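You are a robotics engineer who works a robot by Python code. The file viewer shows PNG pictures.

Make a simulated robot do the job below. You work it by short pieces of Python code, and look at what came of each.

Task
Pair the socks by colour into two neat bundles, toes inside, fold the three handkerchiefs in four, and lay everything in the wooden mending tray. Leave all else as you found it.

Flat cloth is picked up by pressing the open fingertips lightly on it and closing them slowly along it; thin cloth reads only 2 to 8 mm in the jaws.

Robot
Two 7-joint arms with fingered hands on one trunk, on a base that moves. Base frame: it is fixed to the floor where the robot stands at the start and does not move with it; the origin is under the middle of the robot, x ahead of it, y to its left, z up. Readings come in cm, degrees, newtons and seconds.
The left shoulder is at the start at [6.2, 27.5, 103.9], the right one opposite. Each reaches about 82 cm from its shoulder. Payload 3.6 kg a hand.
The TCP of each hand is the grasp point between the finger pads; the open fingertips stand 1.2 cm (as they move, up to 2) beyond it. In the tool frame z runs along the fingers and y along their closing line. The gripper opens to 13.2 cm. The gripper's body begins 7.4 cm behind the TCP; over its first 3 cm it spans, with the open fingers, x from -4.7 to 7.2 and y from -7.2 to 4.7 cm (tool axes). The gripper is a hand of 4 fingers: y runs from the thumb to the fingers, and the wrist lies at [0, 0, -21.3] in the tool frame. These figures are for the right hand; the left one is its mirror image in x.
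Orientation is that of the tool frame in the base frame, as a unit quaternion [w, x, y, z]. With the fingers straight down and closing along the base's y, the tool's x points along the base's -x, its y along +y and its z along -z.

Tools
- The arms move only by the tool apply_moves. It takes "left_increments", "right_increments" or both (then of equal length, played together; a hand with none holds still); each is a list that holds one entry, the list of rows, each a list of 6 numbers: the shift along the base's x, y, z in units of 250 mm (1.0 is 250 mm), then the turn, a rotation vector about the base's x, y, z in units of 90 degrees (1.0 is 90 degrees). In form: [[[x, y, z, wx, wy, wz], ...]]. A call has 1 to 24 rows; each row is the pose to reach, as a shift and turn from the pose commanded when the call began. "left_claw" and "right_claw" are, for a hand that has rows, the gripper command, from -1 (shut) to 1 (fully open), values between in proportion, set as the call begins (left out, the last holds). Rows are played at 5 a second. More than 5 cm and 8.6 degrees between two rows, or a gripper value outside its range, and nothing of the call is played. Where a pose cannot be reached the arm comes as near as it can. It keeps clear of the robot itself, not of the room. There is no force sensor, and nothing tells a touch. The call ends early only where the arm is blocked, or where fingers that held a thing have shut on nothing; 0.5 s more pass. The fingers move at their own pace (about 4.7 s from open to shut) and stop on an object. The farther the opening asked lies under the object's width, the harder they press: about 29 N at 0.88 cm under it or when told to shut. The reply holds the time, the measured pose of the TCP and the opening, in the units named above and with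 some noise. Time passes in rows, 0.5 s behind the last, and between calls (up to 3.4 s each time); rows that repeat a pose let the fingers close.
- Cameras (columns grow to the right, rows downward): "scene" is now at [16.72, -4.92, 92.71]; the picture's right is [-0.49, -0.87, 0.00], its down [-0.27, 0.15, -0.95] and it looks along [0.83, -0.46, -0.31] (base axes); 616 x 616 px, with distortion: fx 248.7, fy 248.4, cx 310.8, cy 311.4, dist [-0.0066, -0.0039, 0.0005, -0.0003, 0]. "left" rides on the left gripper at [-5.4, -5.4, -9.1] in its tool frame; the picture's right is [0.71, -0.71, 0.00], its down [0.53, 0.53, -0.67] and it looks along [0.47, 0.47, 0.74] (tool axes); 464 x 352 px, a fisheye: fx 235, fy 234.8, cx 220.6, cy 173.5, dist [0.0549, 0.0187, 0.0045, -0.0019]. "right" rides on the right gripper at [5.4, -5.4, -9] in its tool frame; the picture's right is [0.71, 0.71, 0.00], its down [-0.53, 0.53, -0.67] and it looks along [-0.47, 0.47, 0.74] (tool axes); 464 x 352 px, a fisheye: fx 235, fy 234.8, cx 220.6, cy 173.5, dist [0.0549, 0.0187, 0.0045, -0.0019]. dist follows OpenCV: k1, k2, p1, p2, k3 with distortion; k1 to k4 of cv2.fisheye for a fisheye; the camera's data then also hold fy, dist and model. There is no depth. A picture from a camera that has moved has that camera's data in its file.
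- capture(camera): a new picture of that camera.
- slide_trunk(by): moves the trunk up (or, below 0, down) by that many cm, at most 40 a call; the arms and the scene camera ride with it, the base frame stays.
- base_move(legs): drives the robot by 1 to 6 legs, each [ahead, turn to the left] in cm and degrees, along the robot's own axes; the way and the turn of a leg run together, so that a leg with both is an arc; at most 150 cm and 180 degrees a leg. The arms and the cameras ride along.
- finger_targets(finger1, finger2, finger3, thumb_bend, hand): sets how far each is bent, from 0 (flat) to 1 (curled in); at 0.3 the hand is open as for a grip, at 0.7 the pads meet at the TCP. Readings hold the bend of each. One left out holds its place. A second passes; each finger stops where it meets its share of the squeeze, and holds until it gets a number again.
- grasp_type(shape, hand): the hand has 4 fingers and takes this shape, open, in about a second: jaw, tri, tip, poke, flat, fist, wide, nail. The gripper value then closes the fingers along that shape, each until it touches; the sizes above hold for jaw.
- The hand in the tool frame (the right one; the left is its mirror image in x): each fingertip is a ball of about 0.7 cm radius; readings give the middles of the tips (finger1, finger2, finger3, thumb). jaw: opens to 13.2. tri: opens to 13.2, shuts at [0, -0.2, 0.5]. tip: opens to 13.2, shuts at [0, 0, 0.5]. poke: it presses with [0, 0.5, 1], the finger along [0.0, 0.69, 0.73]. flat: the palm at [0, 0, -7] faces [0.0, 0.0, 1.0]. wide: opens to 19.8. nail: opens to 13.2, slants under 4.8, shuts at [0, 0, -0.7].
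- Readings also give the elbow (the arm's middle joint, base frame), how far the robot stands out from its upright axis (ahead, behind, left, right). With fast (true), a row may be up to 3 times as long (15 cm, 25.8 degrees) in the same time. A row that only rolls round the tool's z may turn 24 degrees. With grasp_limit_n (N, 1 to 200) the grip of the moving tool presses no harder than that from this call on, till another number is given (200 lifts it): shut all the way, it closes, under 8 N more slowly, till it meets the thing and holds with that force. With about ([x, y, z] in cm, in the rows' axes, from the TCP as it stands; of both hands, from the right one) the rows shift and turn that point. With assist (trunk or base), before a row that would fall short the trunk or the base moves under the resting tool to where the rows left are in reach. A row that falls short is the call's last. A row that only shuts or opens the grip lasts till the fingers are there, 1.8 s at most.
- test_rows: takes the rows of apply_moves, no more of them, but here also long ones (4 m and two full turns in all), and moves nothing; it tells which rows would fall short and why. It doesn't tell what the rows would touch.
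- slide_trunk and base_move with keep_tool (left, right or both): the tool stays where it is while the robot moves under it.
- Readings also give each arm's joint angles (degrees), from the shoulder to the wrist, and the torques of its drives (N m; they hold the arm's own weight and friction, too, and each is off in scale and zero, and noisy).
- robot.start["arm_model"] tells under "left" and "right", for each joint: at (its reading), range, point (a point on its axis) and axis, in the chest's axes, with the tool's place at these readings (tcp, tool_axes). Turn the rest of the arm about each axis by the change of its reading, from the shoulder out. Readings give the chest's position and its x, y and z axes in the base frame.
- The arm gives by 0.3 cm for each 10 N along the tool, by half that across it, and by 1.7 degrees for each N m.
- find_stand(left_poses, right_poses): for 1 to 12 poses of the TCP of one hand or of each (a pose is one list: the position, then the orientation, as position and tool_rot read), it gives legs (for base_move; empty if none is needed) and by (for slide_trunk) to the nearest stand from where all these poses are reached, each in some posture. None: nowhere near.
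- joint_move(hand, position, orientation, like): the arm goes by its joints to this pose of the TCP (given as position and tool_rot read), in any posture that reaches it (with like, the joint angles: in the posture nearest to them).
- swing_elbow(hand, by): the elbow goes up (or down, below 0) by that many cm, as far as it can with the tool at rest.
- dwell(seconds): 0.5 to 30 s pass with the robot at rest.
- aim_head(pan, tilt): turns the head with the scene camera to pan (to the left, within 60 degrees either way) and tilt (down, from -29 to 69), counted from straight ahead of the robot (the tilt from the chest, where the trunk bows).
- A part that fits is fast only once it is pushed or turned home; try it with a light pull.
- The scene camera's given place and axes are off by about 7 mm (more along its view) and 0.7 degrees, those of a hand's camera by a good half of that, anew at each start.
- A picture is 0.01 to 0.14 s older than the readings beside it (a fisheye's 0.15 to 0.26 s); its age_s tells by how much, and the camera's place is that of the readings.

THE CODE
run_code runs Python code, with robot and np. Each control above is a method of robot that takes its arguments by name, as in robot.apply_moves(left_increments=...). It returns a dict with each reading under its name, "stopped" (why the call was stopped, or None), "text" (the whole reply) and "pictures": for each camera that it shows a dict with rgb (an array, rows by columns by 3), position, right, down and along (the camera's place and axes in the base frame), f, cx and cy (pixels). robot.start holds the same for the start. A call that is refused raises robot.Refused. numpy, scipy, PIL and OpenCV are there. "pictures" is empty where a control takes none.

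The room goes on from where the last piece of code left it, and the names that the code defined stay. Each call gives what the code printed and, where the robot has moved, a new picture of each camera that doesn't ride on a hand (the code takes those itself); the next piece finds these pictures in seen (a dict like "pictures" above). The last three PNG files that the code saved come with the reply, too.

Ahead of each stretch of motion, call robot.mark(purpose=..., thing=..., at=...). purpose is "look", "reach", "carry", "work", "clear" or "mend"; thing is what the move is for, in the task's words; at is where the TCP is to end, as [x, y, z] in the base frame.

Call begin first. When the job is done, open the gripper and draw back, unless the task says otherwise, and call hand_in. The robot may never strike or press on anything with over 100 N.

Request:
begin()

```text
The code runs in /workdir/runs/start0.
t: 0.0
left_position: [41.75, -1.7, 95.05]
left_tool_rot: [-0.002, 0.002, 1.0, 0.002]
left_width: 13.2
left_shape: jaw
left_bend: [0.3, 0.3, 0.3, 0.3]
left_fingertips: [[-7.26, 0.04, 0.52], [0.0, 7.34, 0.48], [7.33, -0.03, 0.49], [-0.07, -7.27, 0.54]]
left_joint angles: [109.5, 26.6, -68.9, 86.7, -74.7, 96.7, -5.4]
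left_joint torques: [13.13, 5.07, 5.85, -0.24, -0.11, -0.23, 0.05]
left_elbow: [36.39, 26.41, 112.51]
right_position: [29.09, -38.73, 95.36]
right_tool_rot: [0.003, 0.0, 1.0, -0.001]
right_width: 13.2
right_shape: jaw
right_bend: [0.3, 0.3, 0.3, 0.3]
right_fingertips: [[7.2, 0.03, 0.52], [-0.02, 7.2, 0.53], [-7.26, 0.02, 0.46], [-0.03, -7.33, 0.46]]
right_joint angles: [34.3, 123.8, -12.1, 131.7, -54.2, 82.3, 127.6]
right_joint torques: [2.96, 7.01, 4.01, -2.27, 0.02, 0.03, 0.01]
right_elbow: [4.61, -54.41, 118.89]
trunk travel left (down, up): [-29.3, 38.3]
robot x, y, heading: [0.53, -0.16, 0.2]
stands out: [50.0, 25.0, 35.0, 62.0]
chest position: [2.2, -0.0, 101.57]
chest axes: [[0.9948, 0.0, -0.1015], [0.0, 1.0, 0.0001], [0.1015, -0.0001, 0.9948]]
head pan, tilt: [-29.1, 18.2]
at 0 s; pictures: scene
```

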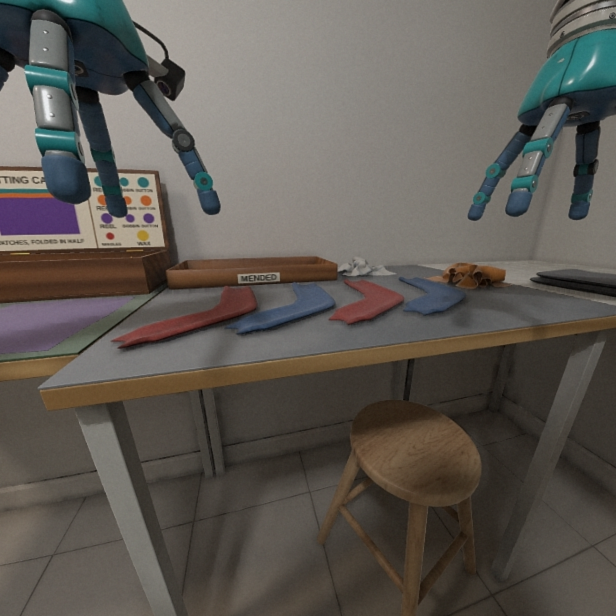

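```python
import numpy as np, cv2
from PIL import Image
print(robot.start.keys())
for k,v in robot.start.items():
    if k not in ('pictures','text'): print(k, v)
def save(p,name,scale=1):
    im=Image.fromarray(p['rgb'].astype(np.uint8))
    if scale!=1: im=im.resize((int(im.width*scale),int(im.height*scale)),Image.LANCZOS)
    im.save(name)
P={}
for c in ['scene','left','right']:
    r=robot.capture(camera=c)
    P[c]=r['pictures'][c]
    print({k:v for k,v in P[c].items() if k!='rgb'})
    save(P[c],f'{c}0.png',2)
print(r['text'])
```

```text
dict_keys(['stopped', 'text', 't', 'left_position', 'left_tool_rot', 'left_width', 'left_shape', 'left_bend', 'left_fingertips', 'left_joint angles', 'left_joint torques', 'left_elbow', 'right_position', 'right_tool_rot', 'right_width', 'right_shape', 'right_bend', 'right_fingertips', 'right_joint angles', 'right_joint torques', 'right_elbow', 'trunk travel left (down, up)', 'robot x, y, heading', 'stands out', 'chest position', 'chest axes', 'head pan, tilt', 'pictures', 'arm_model'])
stopped None
t 0.0
left_position [41.75, -1.7, 95.05]
left_tool_rot [-0.002, 0.002, 1.0, 0.002]
left_width 13.2
left_shape jaw
left_bend [0.3, 0.3, 0.3, 0.3]
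left_fingertips [[-7.26, 0.04, 0.52], [0.0, 7.34, 0.48], [7.33, -0.03, 0.49], [-0.07, -7.27, 0.54]]
left_joint angles [109.5, 26.6, -68.9, 86.7, -74.7, 96.7, -5.4]
left_joint torques [13.13, 5.07, 5.85, -0.24, -0.11, -0.23, 0.05]
left_elbow [36.39, 26.41, 112.51]
right_position [29.09, -38.73, 95.36]
right_tool_rot [0.003, 0.0, 1.0, -0.001]
right_width 13.2
right_shape jaw
right_bend [0.3, 0.3, 0.3, 0.3]
right_fingertips [[7.2, 0.03, 0.52], [-0.02, 7.2, 0.53], [-7.26, 0.02, 0.46], [-0.03, -7.33, 0.46]]
right_joint angles [34.3, 123.8, -12.1, 131.7, -54.2, 82.3, 127.6]
right_joint torques [2.96, 7.01, 4.01, -2.27, 0.02, 0.03, 0.01]
right_elbow [4.61, -54.41, 118.89]
trunk travel left (down, up) [-29.3, 38.3]
robot x, y, heading [0.53, -0.16, 0.2]
stands out [50.0, 25.0, 35.0, 62.0]
chest position [2.2, -0.0, 101.57]
chest axes [[0.9948, 0.0, -0.1015], [0.0, 1.0, 0.0001], [0.1015, -0.0001, 0.9948]]
head pan, tilt [-29.1, 18.2]
arm_model {'left': {'at': [109.46, 26.57, -68.85, 86.67, -74.68, 96.75, -5.37], 'range': [[-66.0, 170.0], [-23.0, 147.0], [-147.0, 147.0], [2.0, 144.0], [-164.0, 164.0], [-115.0, 115.0], [-172.0, 172.0]], 'point': [[1.9, 21.46, 0.14], [3.8, 27.47, 2.7], [12.5, 28.02, 6.1], [32.88, 26.4, 14.32], [36.3, 17.63, 16.49], [37.81, -1.75, 18.89], [38.35, -1.73, 13.42]], 'axis': [[0.0002, -0.9554, -0.2955], [-0.3339, -0.2786, 0.9005], [-0.93, -0.0587, -0.3629], [0.3669, -0.086, -0.9263], [-0.0771, 0.9895, -0.1225], [0.9911, 0.0895, 0.099], [-0.0991, -0.0033, 0.9951]], 'slides': [False, False, False, False, False, False, False], 'tcp': [39.92, -1.68, -2.3], 'tool_axes': [[-0.9951, 0.004, -0.0991], [0.0037, 1.0, 0.0037], [0.0991, 0.0033, -0.9951]]}, 'right': {'at': [34.29, 123.82, -12.12, 131.73, -54.25, 82.26, 127.64], 'range': [[-66.0, 170.0], [-23.0, 147.0],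 [-147.0, 147.0], [2.0, 144.0], [-164.0, 164.0], [-115.0, 115.0], [-172.0, 172.0]], 'point': [[1.9, -21.45, 0.14], [3.04, -28.15, 0.48], [1.52, -36.07, 5.24], [0.68, -54.37, 17.48], [9.44, -50.52, 18.87], [25.0, -38.68, 17.88], [25.6, -38.69, 12.41]], 'axis': [[-0.0002, -0.9553, 0.2956], [-0.8257, -0.1665, -0.5389], [-0.1616, -0.8455, 0.5089], [-0.355, 0.531, 0.7694], [0.7948, 0.6048, -0.0507], [-0.6069, 0.792, -0.0671], [0.1074, -0.002, -0.9942]], 'slides': [False, False, False, False, False, False, False], 'tcp': [27.29, -38.72, -3.29], 'tool_axes': [[-0.9942, 0.0001, -0.1074], [0.0003, 1.0, -0.0019], [0.1074, -0.002, -0.9942]]}}
{'position': array([16.72, -4.92, 92.71]), 'right': array([-4.859e-01, -8.740e-01,  3.000e-04]), 'down': array([-0.2732,  0.1515, -0.9499]), 'along': array([ 0.8302, -0.4617, -0.3124]), 'f': 248.7, 'cx': 310.8, 'cy': 311.4, 'fy': 248.4, 'dist': array([-0.0066, -0.0039,  0.0005, -0.0003,  0.    ]), 'model': 'radial', 'age_s': 0.103}
{'position': array([ 47.17,  -7.15, 104.15]), 'right': array([-0.7096, -0.7047, -0.0012]), 'down': array([-0.5226,  0.5251,  0.6717]), 'along': array([-0.4727,  0.4773, -0.7408]), 'f': 235.0, 'cx': 220.6, 'cy': 173.5, 'fy': 234.8, 'dist': array([ 0.0549,  0.0187,  0.0045, -0.0019]), 'model': 'fisheye', 'age_s': 0.211}
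{'position': array([ 23.65, -44.17, 104.39]), 'right': array([-0.7074,  0.7068, -0.005 ]), 'down': array([0.5219, 0.5272, 0.6706]), 'along': array([ 0.4765,  0.4718, -0.7418]), 'f': 235.0, 'cx': 220.6, 'cy': 173.5, 'fy': 234.8, 'dist': array([ 0.0549,  0.0187,  0.0045, -0.0019]), 'model': 'fisheye', 'age_s': 0.171}
taken
at 0 s; pictures: scene0.png, left0.png, right0.png
```

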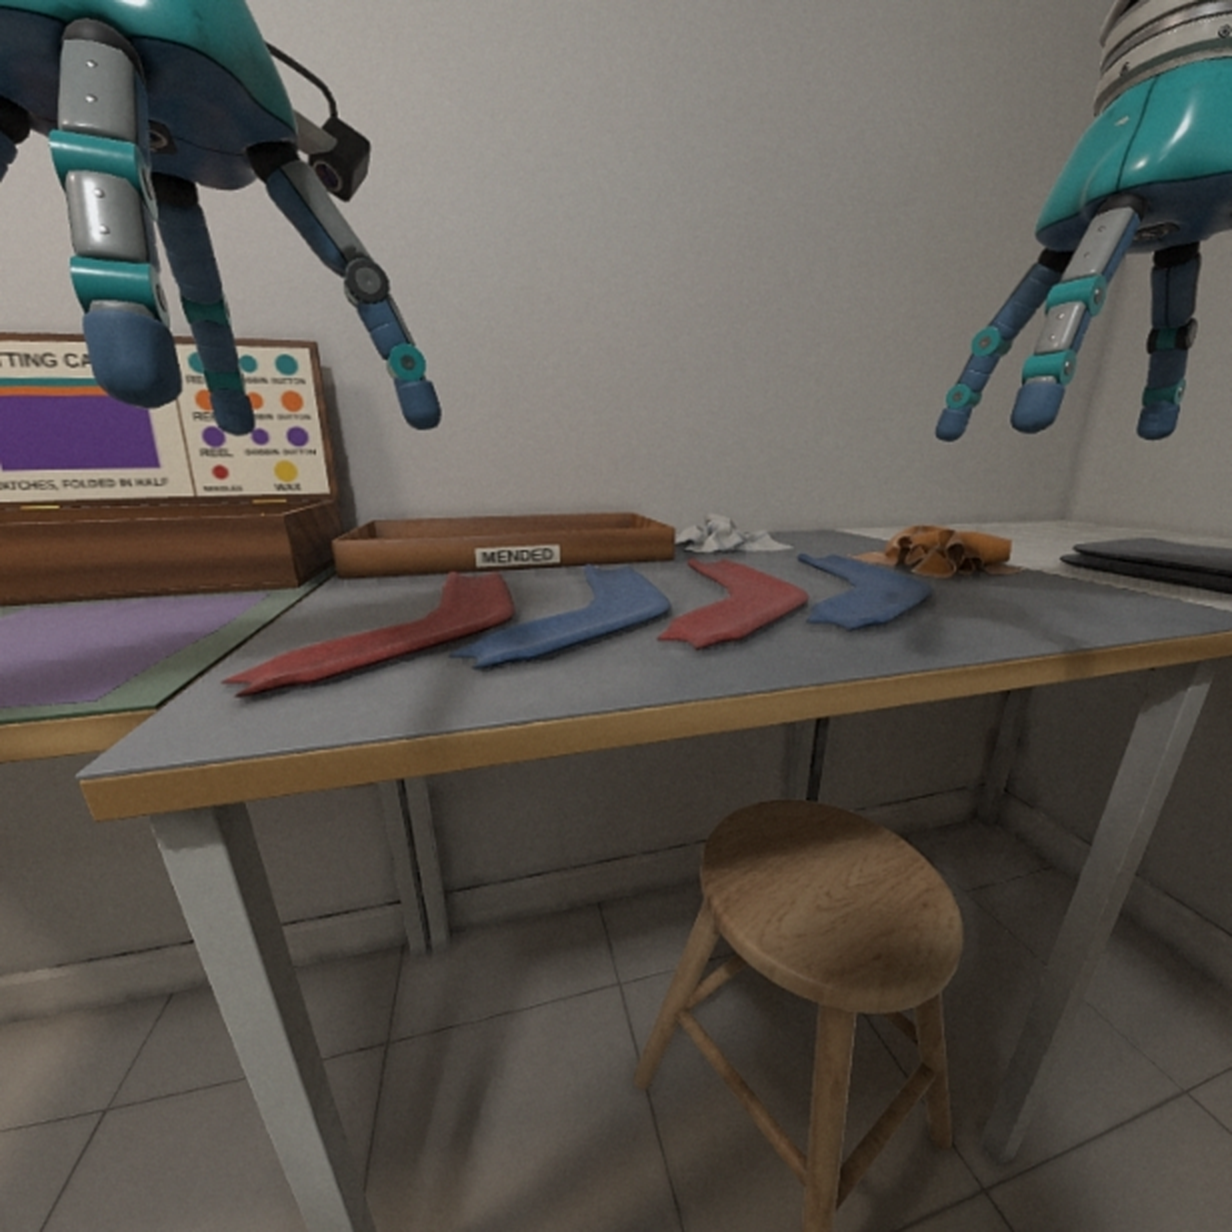

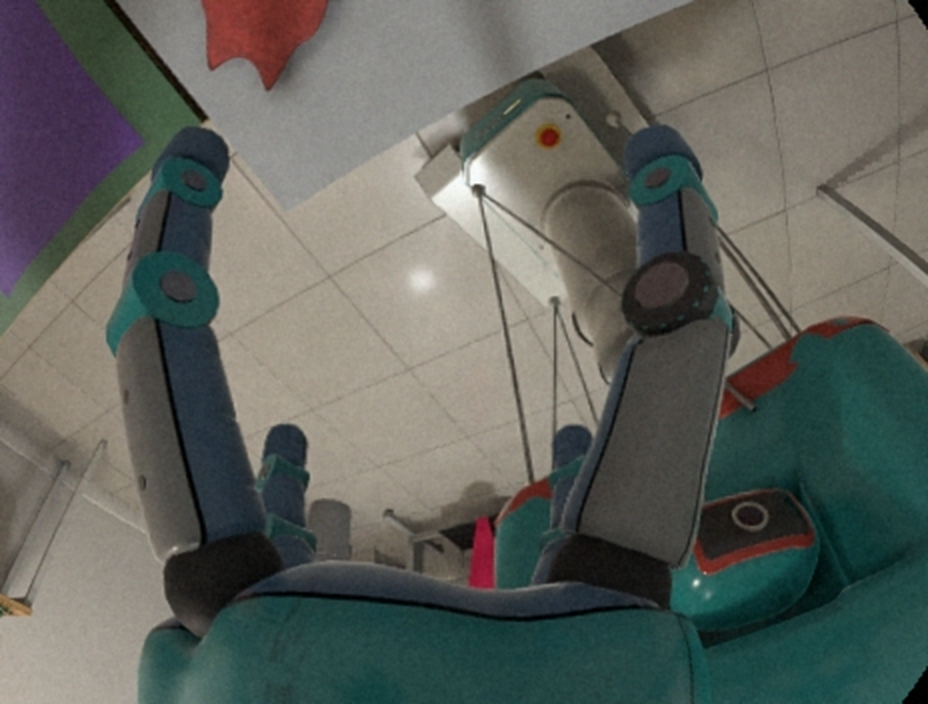

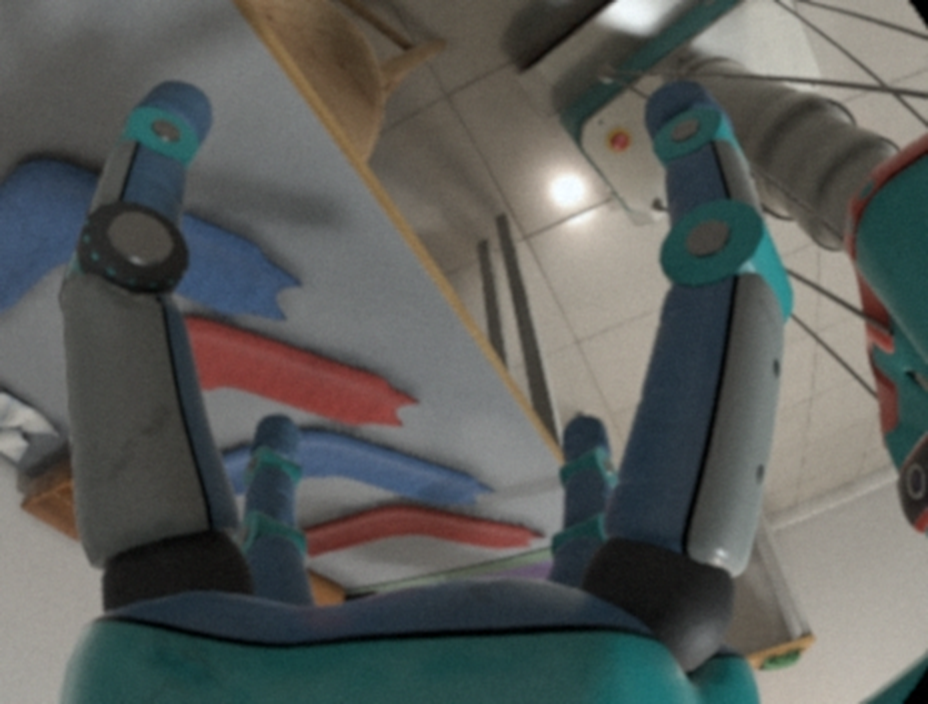

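```python
from scipy.spatial.transform import Rotation as Rot
def Kof(p): return np.array([[p['f'],0,p['cx']],[0,p['fy'],p['cy']],[0,0,1.]])
def Rof(p):
    R=np.array([p['right'],p['down'],p['along']],float).T
    u,s,vt=np.linalg.svd(R); return u@vt
def rays(p,uv):
    uv=np.array(uv,float).reshape(-1,1,2)
    if p['model']=='fisheye': n=cv2.fisheye.undistortPoints(uv,Kof(p),np.array(p['dist'],float))
    else: n=cv2.undistortPoints(uv,Kof(p),np.array(p['dist'],float))
    n=n.reshape(-1,2); d=np.c_[n,np.ones(len(n))]@Rof(p).T
    return d/np.linalg.norm(d,axis=1,keepdims=True)
def onz(p,uv,z):
    d=rays(p,uv); o=np.array(p['position'],float)
    t=(z-o[2])/d[:,2]; return o+d*t[:,None]
def proj(p,X):
    X=np.array(X,float).reshape(-1,3); c=(X-p['position'])@Rof(p)
    if p['model']=='fisheye':
        r=np.hypot(c[:,0],c[:,1]); th=np.arctan2(r,c[:,2]); k=p['dist']
        td=th*(1+k[0]*th**2+k[1]*th**4+k[2]*th**6+k[3]*th**8)
        s=td/np.maximum(r,1e-9); s[th>1.5]=1e4
        return np.c_[p['f']*c[:,0]*s+p['cx'],p['fy']*c[:,1]*s+p['cy']]
    z=np.maximum(c[:,2],1e-3); x=c[:,0]/z; y=c[:,1]/z; k=p['dist']; r2=x*x+y*y
    rad=1+k[0]*r2+k[1]*r2**2+k[4]*r2**3
    xd=x*rad+2*k[2]*x*y+k[3]*(r2+2*x*x); yd=y*rad+k[2]*(r2+2*y*y)+2*k[3]*x*y
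    o=np.c_[p['f']*xd+p['cx'],p['fy']*yd+p['cy']]; o[r2>4]=-1e4
    return o
def tri(obs):
    A=np.zeros((3,3)); b=np.zeros(3); L=[]
    for p,uv in obs:
        d=rays(p,uv)[0]; M=np.eye(3)-np.outer(d,d); A+=M; b+=M@p['position']; L.append((M,p['position']))
    X=np.linalg.solve(A,b); return X,[float(np.linalg.norm(M@(X-o))) for M,o in L]
np.set_printoptions(precision=2,suppress=True)
print(tri([(P['scene'],(39,388)),(P['left'],(143,104))]))
print(tri([(P['scene'],(118.5,348.5)),(P['left'],(134.5,45))]))
print(tri([(P['scene'],(111.5,341)),(P['left'],(105,34))]))
print(tri([(P['scene'],(349,324)),(P['right'],(208,201))]))
print(tri([(P['scene'],(424.5,314)),(P['right'],(150,142))]))
```

```text
(array([45.56,  7.57, 79.04]), [0.03708490347151144, 0.03708490347151029])
(array([50.28,  2.11, 79.67]), [0.12849325068746378, 0.1284932506874577])
(array([53.52,  3.23, 79.55]), [0.09597962331520336, 0.09597962331520568])
(array([ 44.25, -26.32,  79.9 ]), [0.5549075388445189, 0.5549075388445036])
(array([ 41.22, -39.13,  80.15]), [0.48215146692233934, 0.48215146692234584])
at 0 s; pictures: none, as the robot has not moved
```

```python
print(onz(P['scene'],[(39,388),(300,353),(615,317),(167,288),(337,280),(365,273),(470,287),(570,293)],79.1))
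robot.mark(purpose='look',thing='socks, handkerchiefs and tray on the table',at=[41.75,-1.7,120])
r=robot.slide_trunk(by=25)
r=robot.aim_head(pan=-29,tilt=40)
print(r['text'])
r=robot.capture(camera='scene'); S=r['pictures']['scene']; save(S,'s.png',2)
print({k:v for k,v in S.items() if k!='rgb'})
```

```text
[[ 45.39   7.47  79.1 ]
 [ 39.97 -16.42  79.1 ]
 [ 25.59 -68.26  79.1 ]
 [ 86.24  -3.06  79.1 ]
 [ 74.32 -45.49  79.1 ]
 [ 79.82 -60.55  79.1 ]
 [ 50.69 -69.66  79.1 ]
 [ 35.85 -84.03  79.1 ]]
t: 5.0
left_position: [41.79, -1.7, 120.03]
left_tool_rot: [-0.002, 0.002, 1.0, 0.002]
left_width: 13.2
left_shape: jaw
left_bend: [0.3, 0.3, 0.3, 0.3]
left_fingertips: [[-7.26, 0.04, 0.52], [0.0, 7.34, 0.48], [7.33, -0.03, 0.49], [-0.07, -7.27, 0.54]]
left_joint angles: [103.9, 23.8, -69.0, 81.3, -75.8, 97.2, -9.8]
left_joint torques: [13.4, 5.7, 5.65, -0.31, -0.09, -0.21, 0.06]
left_elbow: [34.19, 25.92, 137.31]
right_position: [29.09, -38.73, 120.28]
right_tool_rot: [0.003, -0.001, 1.0, -0.001]
right_width: 13.2
right_shape: jaw
right_bend: [0.3, 0.3, 0.3, 0.3]
right_fingertips: [[7.2, 0.03, 0.52], [-0.02, 7.2, 0.53], [-7.26, 0.02, 0.46], [-0.03, -7.33, 0.46]]
right_joint angles: [7.9, 133.8, 0.9, 126.6, -48.6, 72.3, 119.7]
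right_joint torques: [3.65, 6.59, 3.79, -2.61, 0.04, 0.03, 0.04]
right_elbow: [3.52, -50.72, 148.58]
trunk travel left (down, up): [-54.3, 13.3]
robot x, y, heading: [0.53, -0.16, 0.2]
stands out: [50.0, 25.0, 35.0, 58.0]
chest position: [0.19, -0.01, 126.52]
chest axes: [[1.0, 0.0, -0.0055], [0.0, 1.0, 0.0001], [0.0055, -0.0001, 1.0]]
head pan, tilt: [-29.1, 40.1]
{'position': array([ 15.57,  -4.44, 114.58]), 'right': array([-0.49, -0.87,  0.  ]), 'down': array([-0.56,  0.31, -0.77]), 'along': array([ 0.67, -0.37, -0.64]), 'f': 248.7, 'cx': 310.8, 'cy': 311.4, 'fy': 248.4, 'dist': array([-0.01, -0.  ,  0.  , -0.  ,  0.  ]), 'model': 'radial', 'age_s': 0.08}
at 5 s; pictures: scene, s.png
```

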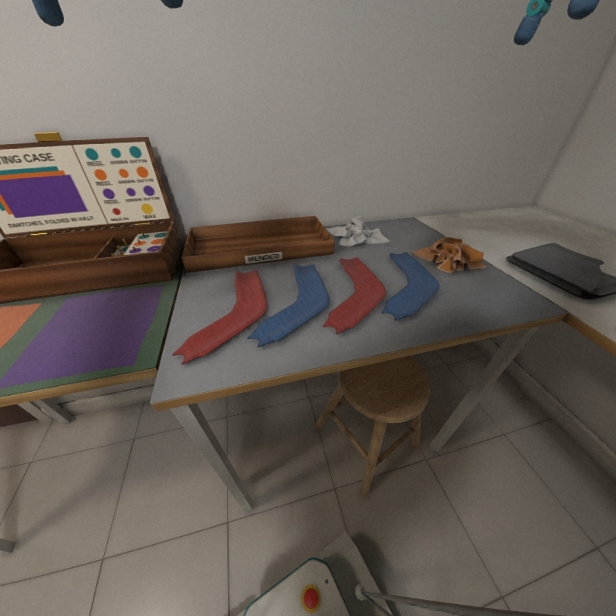

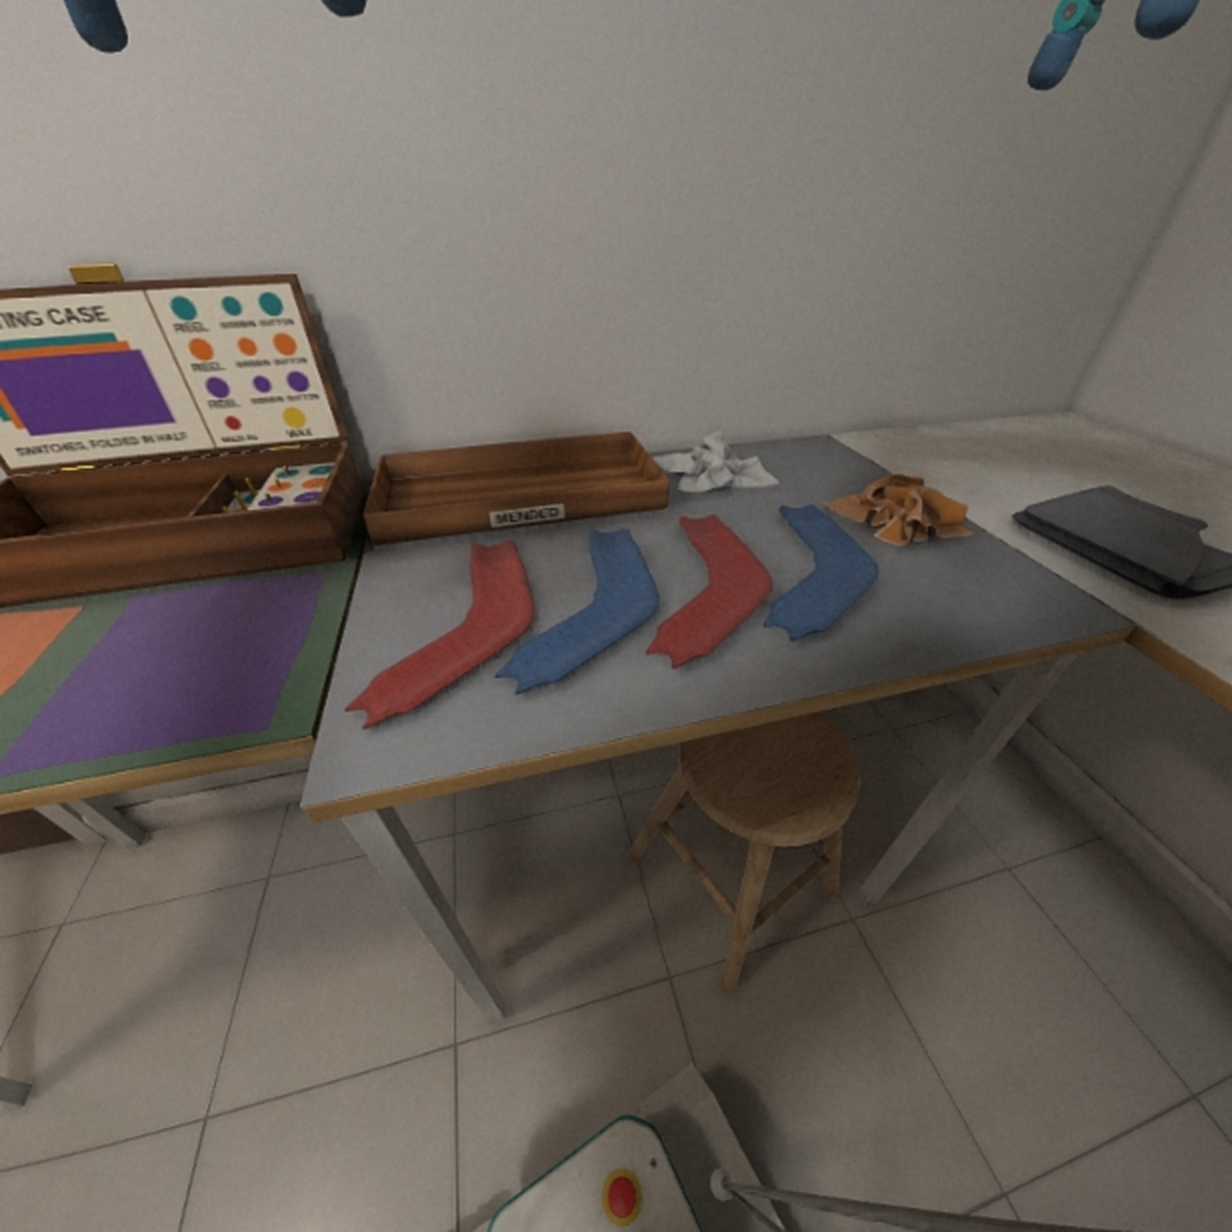

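```python
def ortho(p,x0,x1,y0,y1,z=79.1,s=10,grid=10,T=None,name=None,gain=1.0):
    # image: up = +x, left = +y   (T: optional 2D frame (origin, angle deg))
    H=int((x1-x0)*s); W=int((y1-y0)*s)
    xs=x1-(np.arange(H)+.5)/s; ys=y1-(np.arange(W)+.5)/s
    X,Y=np.meshgrid(xs,ys,indexing='ij')
    pts=np.c_[X.ravel(),Y.ravel(),np.full(X.size,z)]
    if T is not None: pts=T(pts)
    uv=proj(p,pts).astype(np.float32)
    im=cv2.remap(np.ascontiguousarray(p['rgb']).astype(np.uint8),uv[:,0].reshape(H,W),uv[:,1].reshape(H,W),cv2.INTER_CUBIC)
    im=np.clip(im.astype(float)*gain,0,255).astype(np.uint8)
    if grid:
        ov=im.copy()
        for x in np.arange(np.ceil(x0/grid)*grid,x1,grid):
            r_=int((x1-x)*s); cv2.line(ov,(0,r_),(W,r_),(255,255,0),1)
        for y in np.arange(np.ceil(y0/grid)*grid,y1,grid):
            c_=int((y1-y)*s); cv2.line(ov,(c_,0),(c_,H),(255,255,0),1)
        im=cv2.addWeighted(im,.75,ov,.25,0)
        for x in np.arange(np.ceil(x0/grid)*grid,x1,grid):
            cv2.putText(im,f'{x:.0f}',(2,int((x1-x)*s)-2),0,.45,(255,255,0),1)
        for y in np.arange(np.ceil(y0/grid)*grid,y1,grid):
            cv2.putText(im,f'{y:.0f}',(int((y1-y)*s)+2,12),0,.45,(255,255,0),1)
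    if name: Image.fromarray(im).save(name)
    return im
def crop(p,u0,v0,u1,v1,name,scale=4,gain=1.0):
    a=np.clip(p['rgb'][v0:v1,u0:u1].astype(float)*gain,0,255).astype(np.uint8)
    Image.fromarray(a).resize(((u1-u0)*scale,(v1-v0)*scale),Image.BICUBIC).save(name)
ortho(S,0,110,-120,30,s=8,name='o.png',gain=1.3)
crop(S,310,190,616,330,'c.png',5,1.4)
r=robot.capture(camera='right'); Rr=r['pictures']['right']; save(Rr,'r.png',2)
print(onz(S,[(150,403),(567,314),(415,218),(184,272),(334,252)],79.1))
print(tri([(P['scene'],(39,388)),(S,(150.5,403))]))
```

```text
[[ 45.25   7.46  79.1 ]
 [ 24.06 -74.21  79.1 ]
 [ 83.19 -90.1   79.1 ]
 [ 83.93  -2.76  79.1 ]
 [ 73.93 -45.13  79.1 ]]
(array([45.11,  7.35, 79.23]), [0.002792783378931084, 0.00279278337893373])
at 5 s; pictures: o.png, c.png, r.png
```

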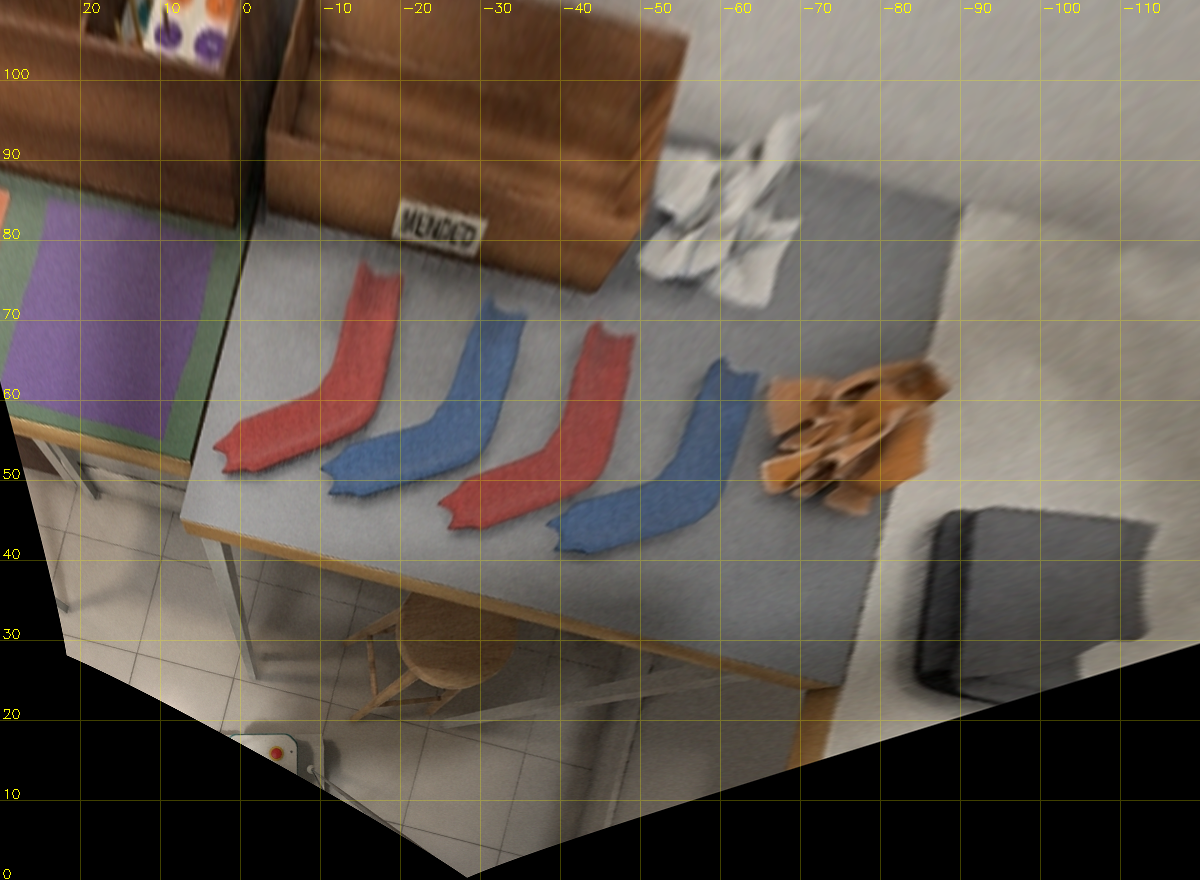

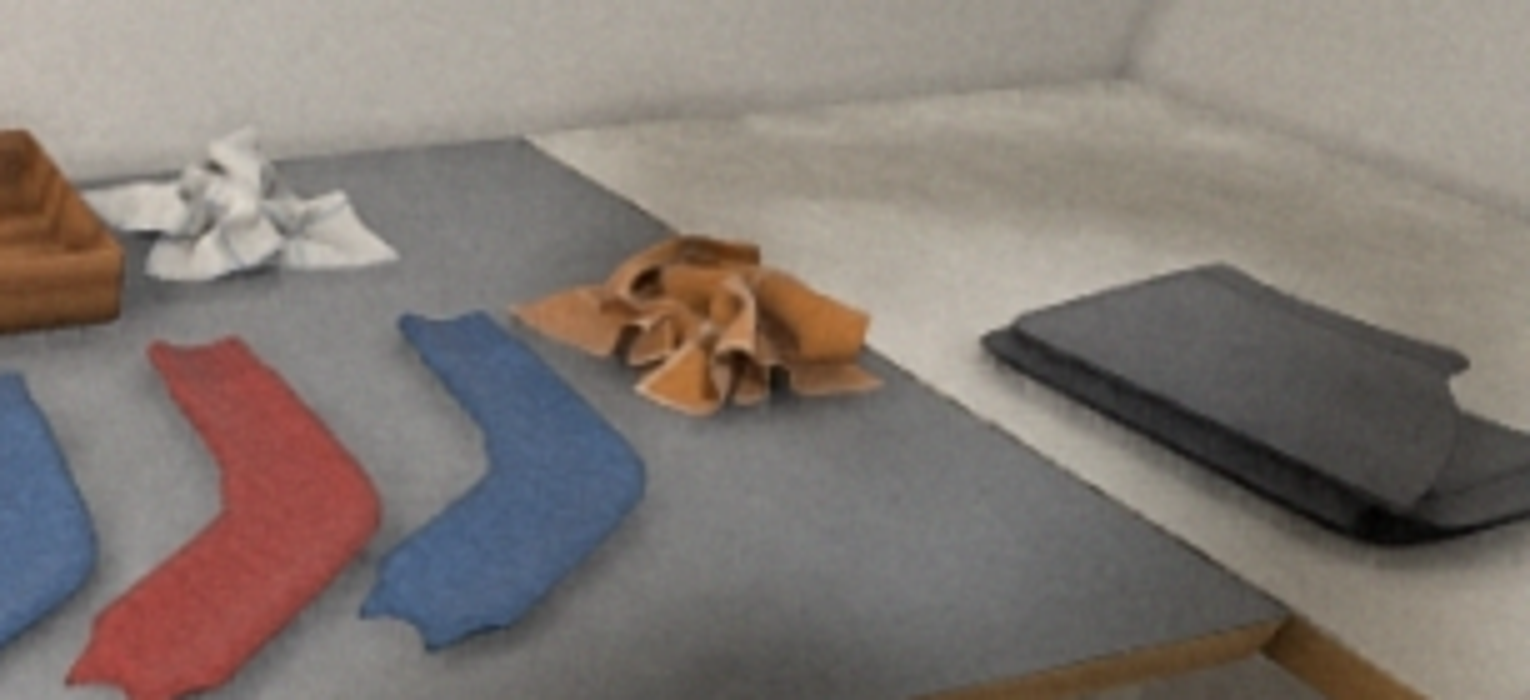

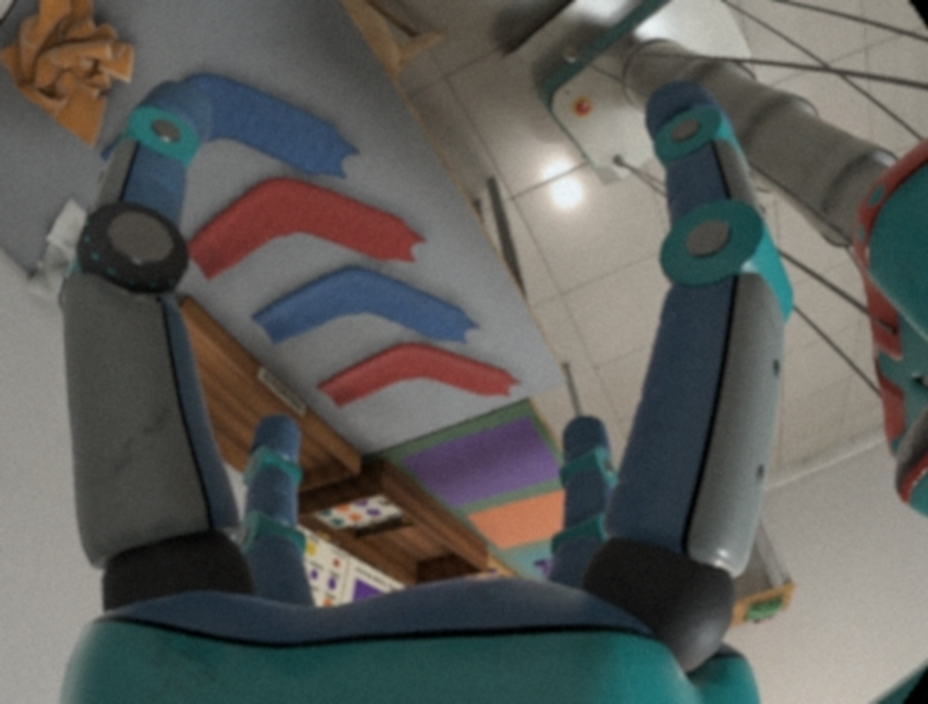

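```python
import time
TH=np.radians(-14.6); O=np.array([45.2,7.4,0])
RT=Rot.from_euler('z',TH).as_matrix()
def T2B(p): return np.array(p,float)@RT.T+O
def B2T(p): return (np.array(p,float)-O)@RT
print('stool feet',B2T(onz(S,[(316,430),(365,495),(418,446)],0)))
print('table legs',B2T(onz(S,[(249,510),(436,451)],0)))
for z in (0,5,10,20,30): print(z,'base',onz(S,[(347,533),(314,558),(388,612),(245,612)],z))
print(tri([(S,(311,597)),(Rr,(291.5,53))]), tri([(S,(311,597)),(P['left'],(274,68))]))
print(tri([(S,(347,533)),(Rr,(254,26))]))
print(B2T([[0.53,-0.16,0]]))
print('corners',B2T(onz(S,[(150,403),(567,314),(415,218),(184,272),(334,252)],79.1)))
ortho(S,-20,75,-110,15,s=9,T=T2B,name='o.png',gain=1.3)
ortho(S,-70,70,-130,30,z=0,s=6,T=T2B,name='o2.png',gain=1.5)
r=robot.capture(camera='left'); Ll=r['pictures']['left']; save(Ll,'l.png',2)
```

```text
stool feet [[ 23.97 -34.24   0.  ]
 [ -4.59 -45.81   0.  ]
 [  6.05 -75.48  -0.  ]]
table legs [[  1.8   -2.58   0.  ]
 [  2.26 -81.84   0.  ]]
0 base [[ 23.45 -23.33   0.  ]
 [ 23.55 -10.15   0.  ]
 [  2.57 -23.44   0.  ]
 [ 23.19  13.52   0.  ]]
5 base [[ 23.11 -22.5    5.  ]
 [ 23.2   -9.9    5.  ]
 [  3.14 -22.61   5.  ]
 [ 22.85  12.74   5.  ]]
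10 base [[ 22.77 -21.68  10.  ]
 [ 22.85  -9.65  10.  ]
 [  3.71 -21.78  10.  ]
 [ 22.52  11.96  10.  ]]
20 base [[ 22.08 -20.03  20.  ]
 [ 22.16  -9.15  20.  ]
 [  4.84 -20.13  20.  ]
 [ 21.86  10.39  20.  ]]
30 base [[ 21.39 -18.38  30.  ]
 [ 21.46  -8.65  30.  ]
 [  5.98 -18.47  30.  ]
 [ 21.19   8.82  30.  ]]
(array([17.16, -4.8 , 20.45]), [0.9125433618345976, 0.9125433618345964]) (array([16.39, -4.04, 21.15]), [0.9059614037225363, 0.9059614037225358])
(array([ 22.99, -22.54,   4.93]), [0.12662667893523846, 0.12662667893523785])
[[-41.32 -18.58   0.  ]]
corners [[  0.04   0.08  79.1 ]
 [  0.12 -84.3   79.1 ]
 [ 61.34 -84.78  79.1 ]
 [ 40.04  -0.07  79.1 ]
 [ 41.05 -43.59  79.1 ]]
at 5 s; pictures: o.png, o2.png, l.png
```

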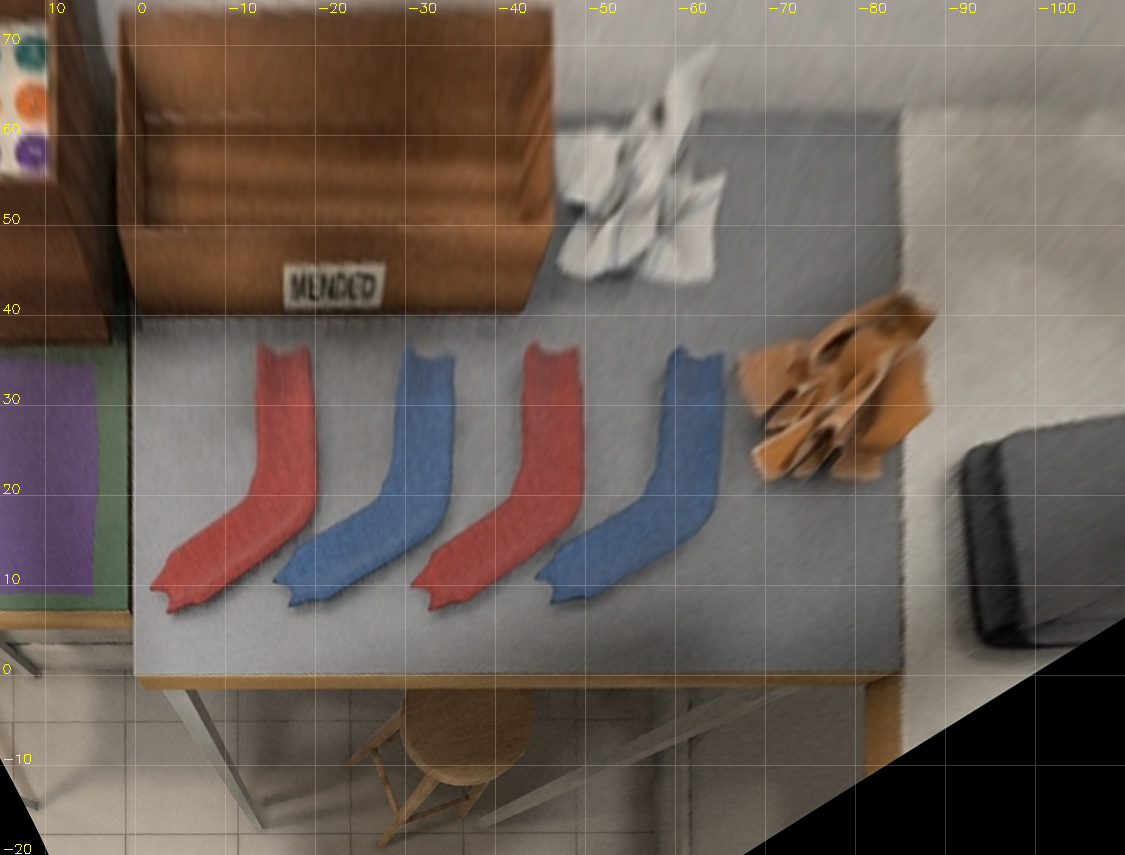

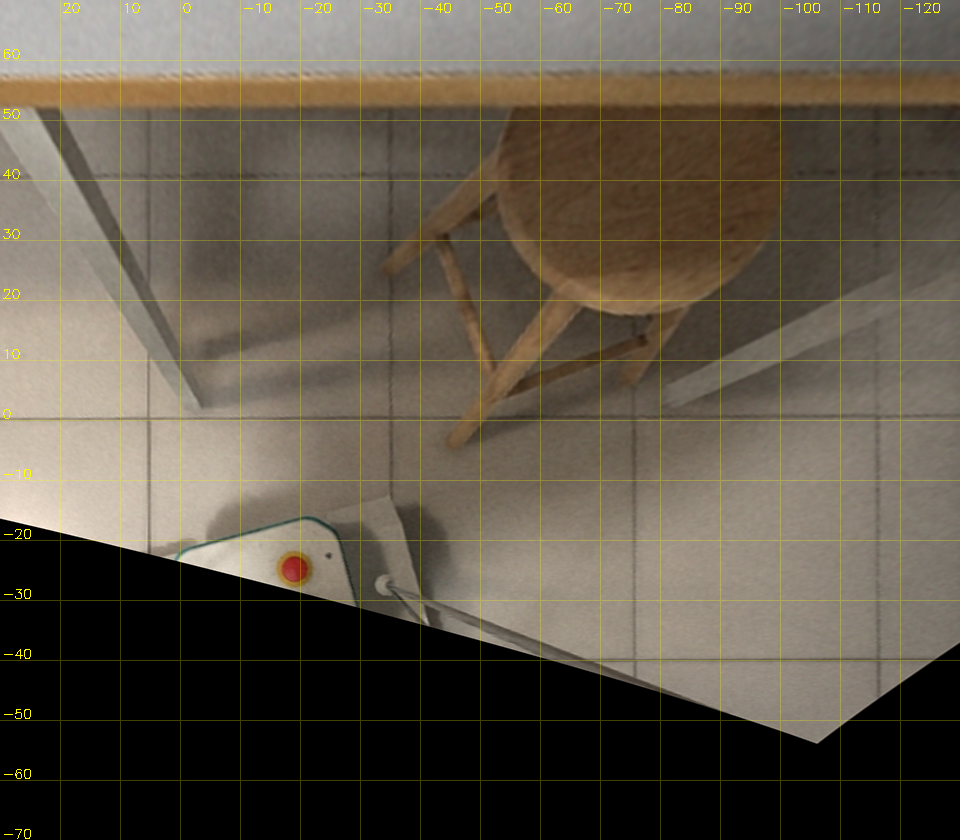

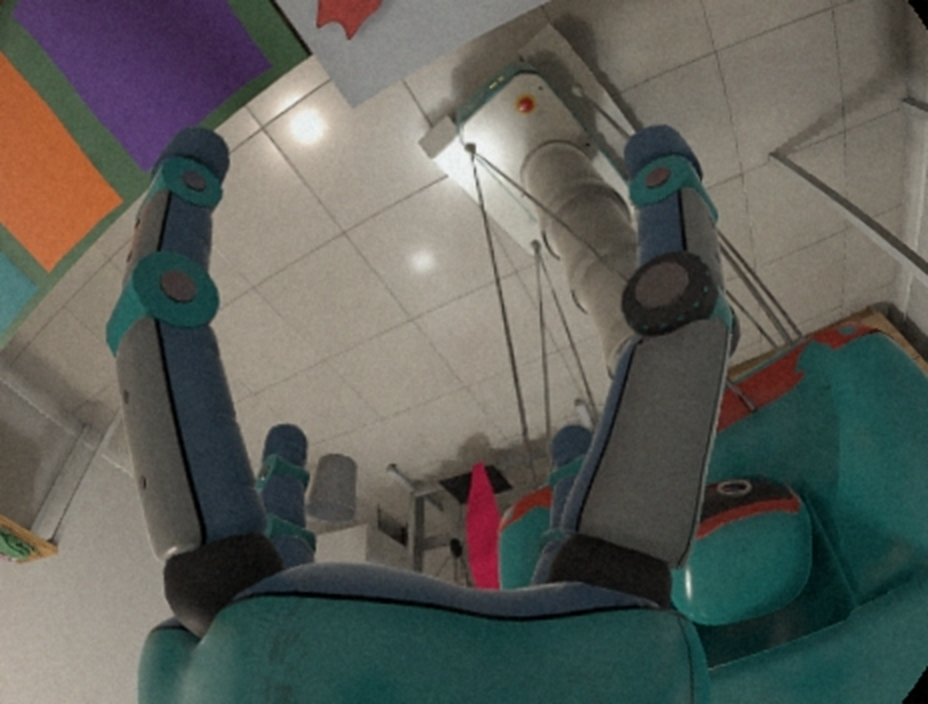

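```python
robot.mark(purpose='reach',thing='socks on the table',at=[52,-14,120])
r=robot.base_move(legs=[[0,-14.8],[9.5,0]])
print(r['text'])
def cap(c='scene'):
    return robot.capture(camera=c)['pictures'][c]
S1=cap(); save(S1,'s.png',2)
x,y,h=r['robot x, y, heading']; print(B2T([x,y,0]),h+14.6)
ortho(S1,-40,40,-90,20,z=0,s=8,T=T2B,name='o2.png',gain=1.5)
ortho(S1,-20,75,-110,15,s=9,T=T2B,name='o.png',gain=1.3)
```

```text
t: 7.0
left_position: [49.01, -14.28, 120.13]
left_tool_rot: [-0.001, 0.133, 0.991, 0.001]
left_width: 13.2
left_shape: jaw
left_bend: [0.3, 0.3, 0.3, 0.3]
left_fingertips: [[-7.26, 0.04, 0.52], [0.0, 7.34, 0.48], [7.33, -0.03, 0.49], [-0.07, -7.27, 0.54]]
left_joint angles: [103.9, 24.0, -68.9, 81.7, -75.7, 97.2, -9.5]
left_joint torques: [12.61, 4.84, 5.17, -0.37, -0.2, -0.32, 0.01]
left_elbow: [49.01, 14.2, 137.39]
right_position: [27.23, -46.76, 120.41]
right_tool_rot: [0.002, 0.13, 0.992, -0.002]
right_width: 13.2
right_shape: jaw
right_bend: [0.3, 0.3, 0.3, 0.3]
right_fingertips: [[7.2, 0.03, 0.52], [-0.02, 7.2, 0.53], [-7.26, 0.02, 0.46], [-0.03, -7.33, 0.46]]
right_joint angles: [8.0, 133.8, 0.9, 126.6, -48.5, 72.4, 119.7]
right_joint torques: [3.3, 6.81, 3.77, -3.01, 0.0, -0.12, -0.02]
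right_elbow: [-0.59, -51.81, 148.61]
trunk travel left (down, up): [-54.2, 13.3]
robot x, y, heading: [9.09, -1.89, -14.9]
stands out: [50.0, 26.0, 35.0, 58.0]
chest position: [9.38, -1.93, 126.53]
chest axes: [[0.9658, -0.2594, -0.0048], [0.2594, 0.9658, -0.0008], [0.0048, -0.0004, 1.0]]
head pan, tilt: [-29.1, 40.1]
[-32.6  -18.09   0.  ] -0.3000000000000007
at 7 s; pictures: scene, s.png, o2.png, o.png
```

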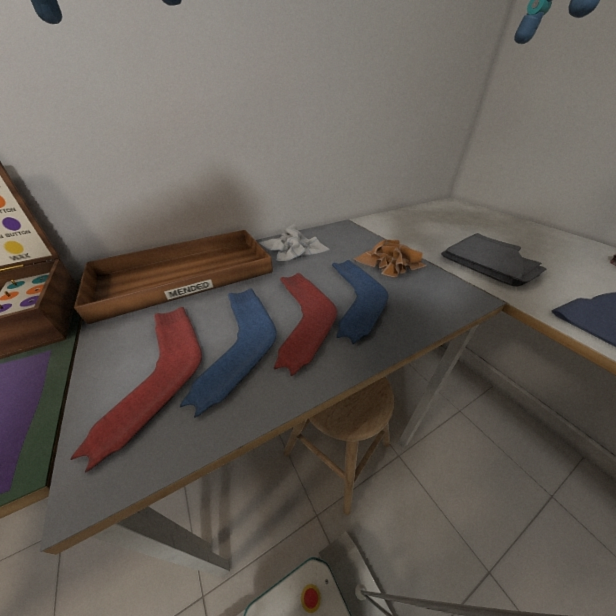

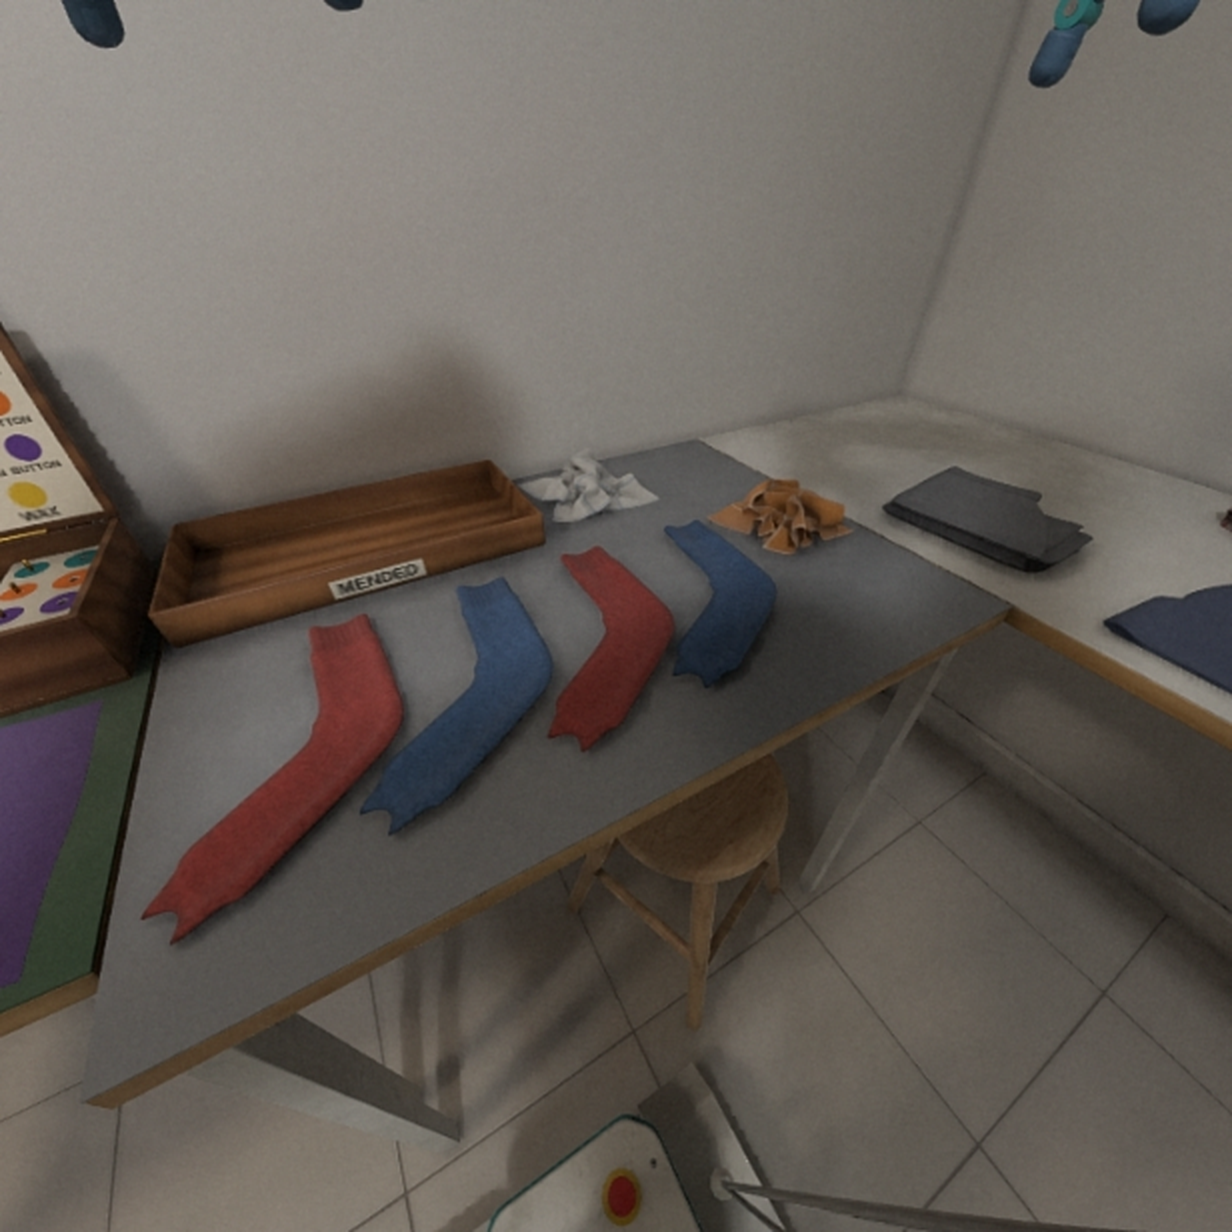

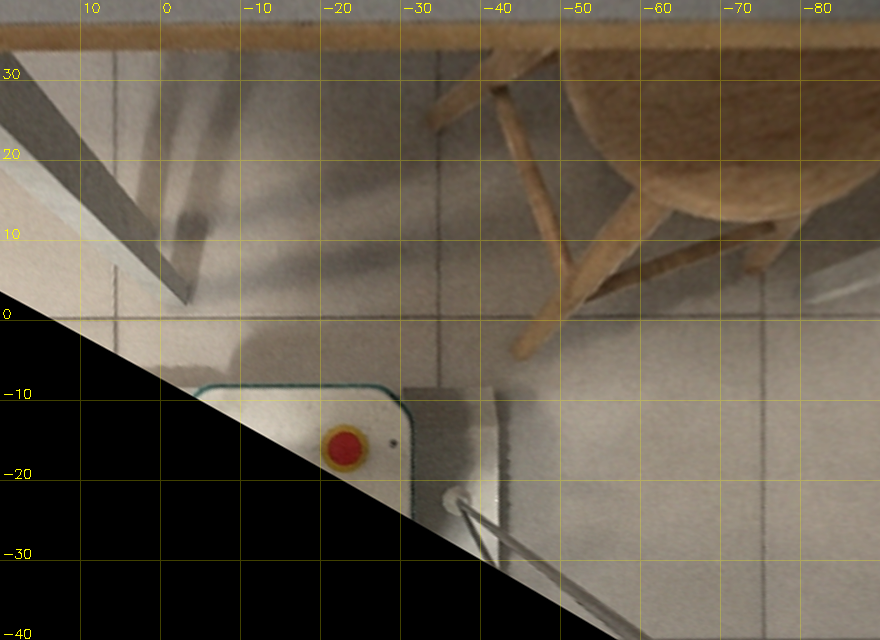

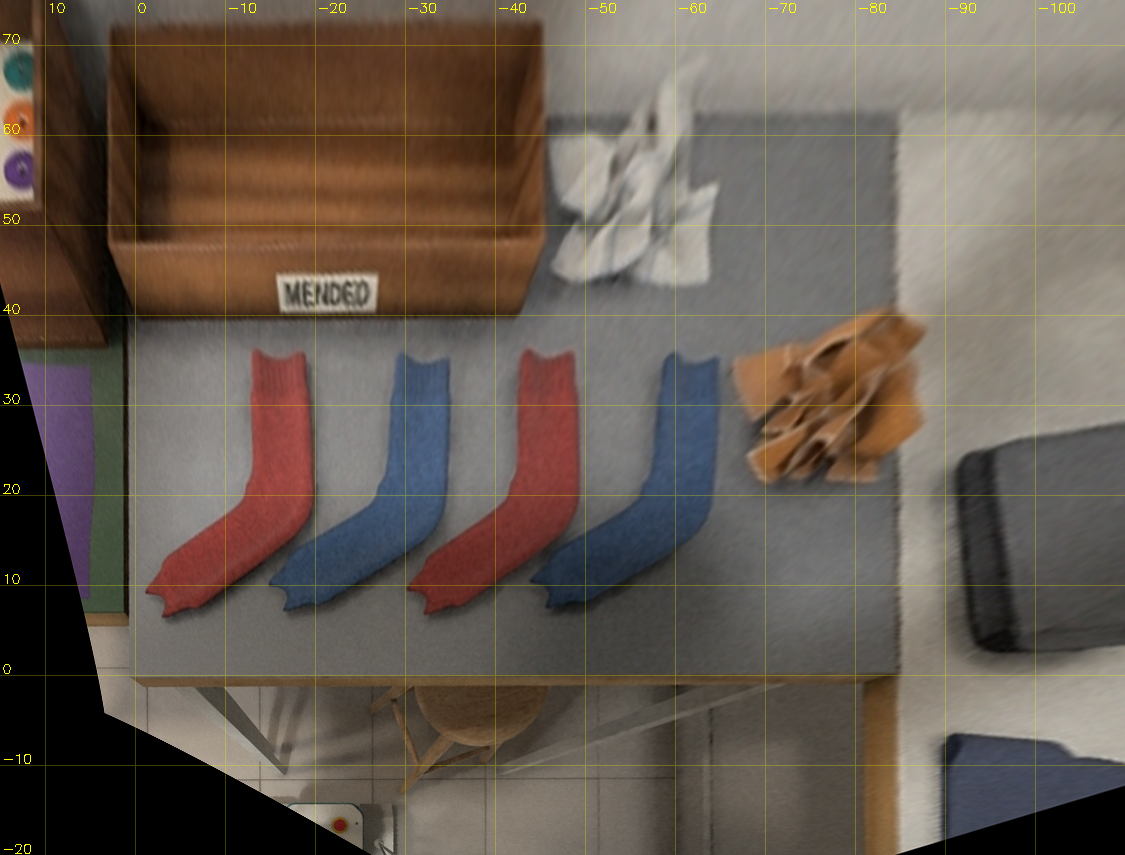

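```python
r=robot.base_move(legs=[[8.5,0]])
print(r['stopped'],r['robot x, y, heading'])
x,y,h=r['robot x, y, heading']; print(B2T([x,y,0]),h+14.6)
S2=cap(); save(S2,'s.png',2)
R2=cap('right'); save(R2,'r.png',2)
crop(S2,250,220,470,340,'c.png',6,1.4)
```

```text
None [17.39, -4.61, -14.7]
[-23.88 -18.63   0.  ] -0.09999999999999964
at 9 s; pictures: scene, s.png, r.png, c.png
```

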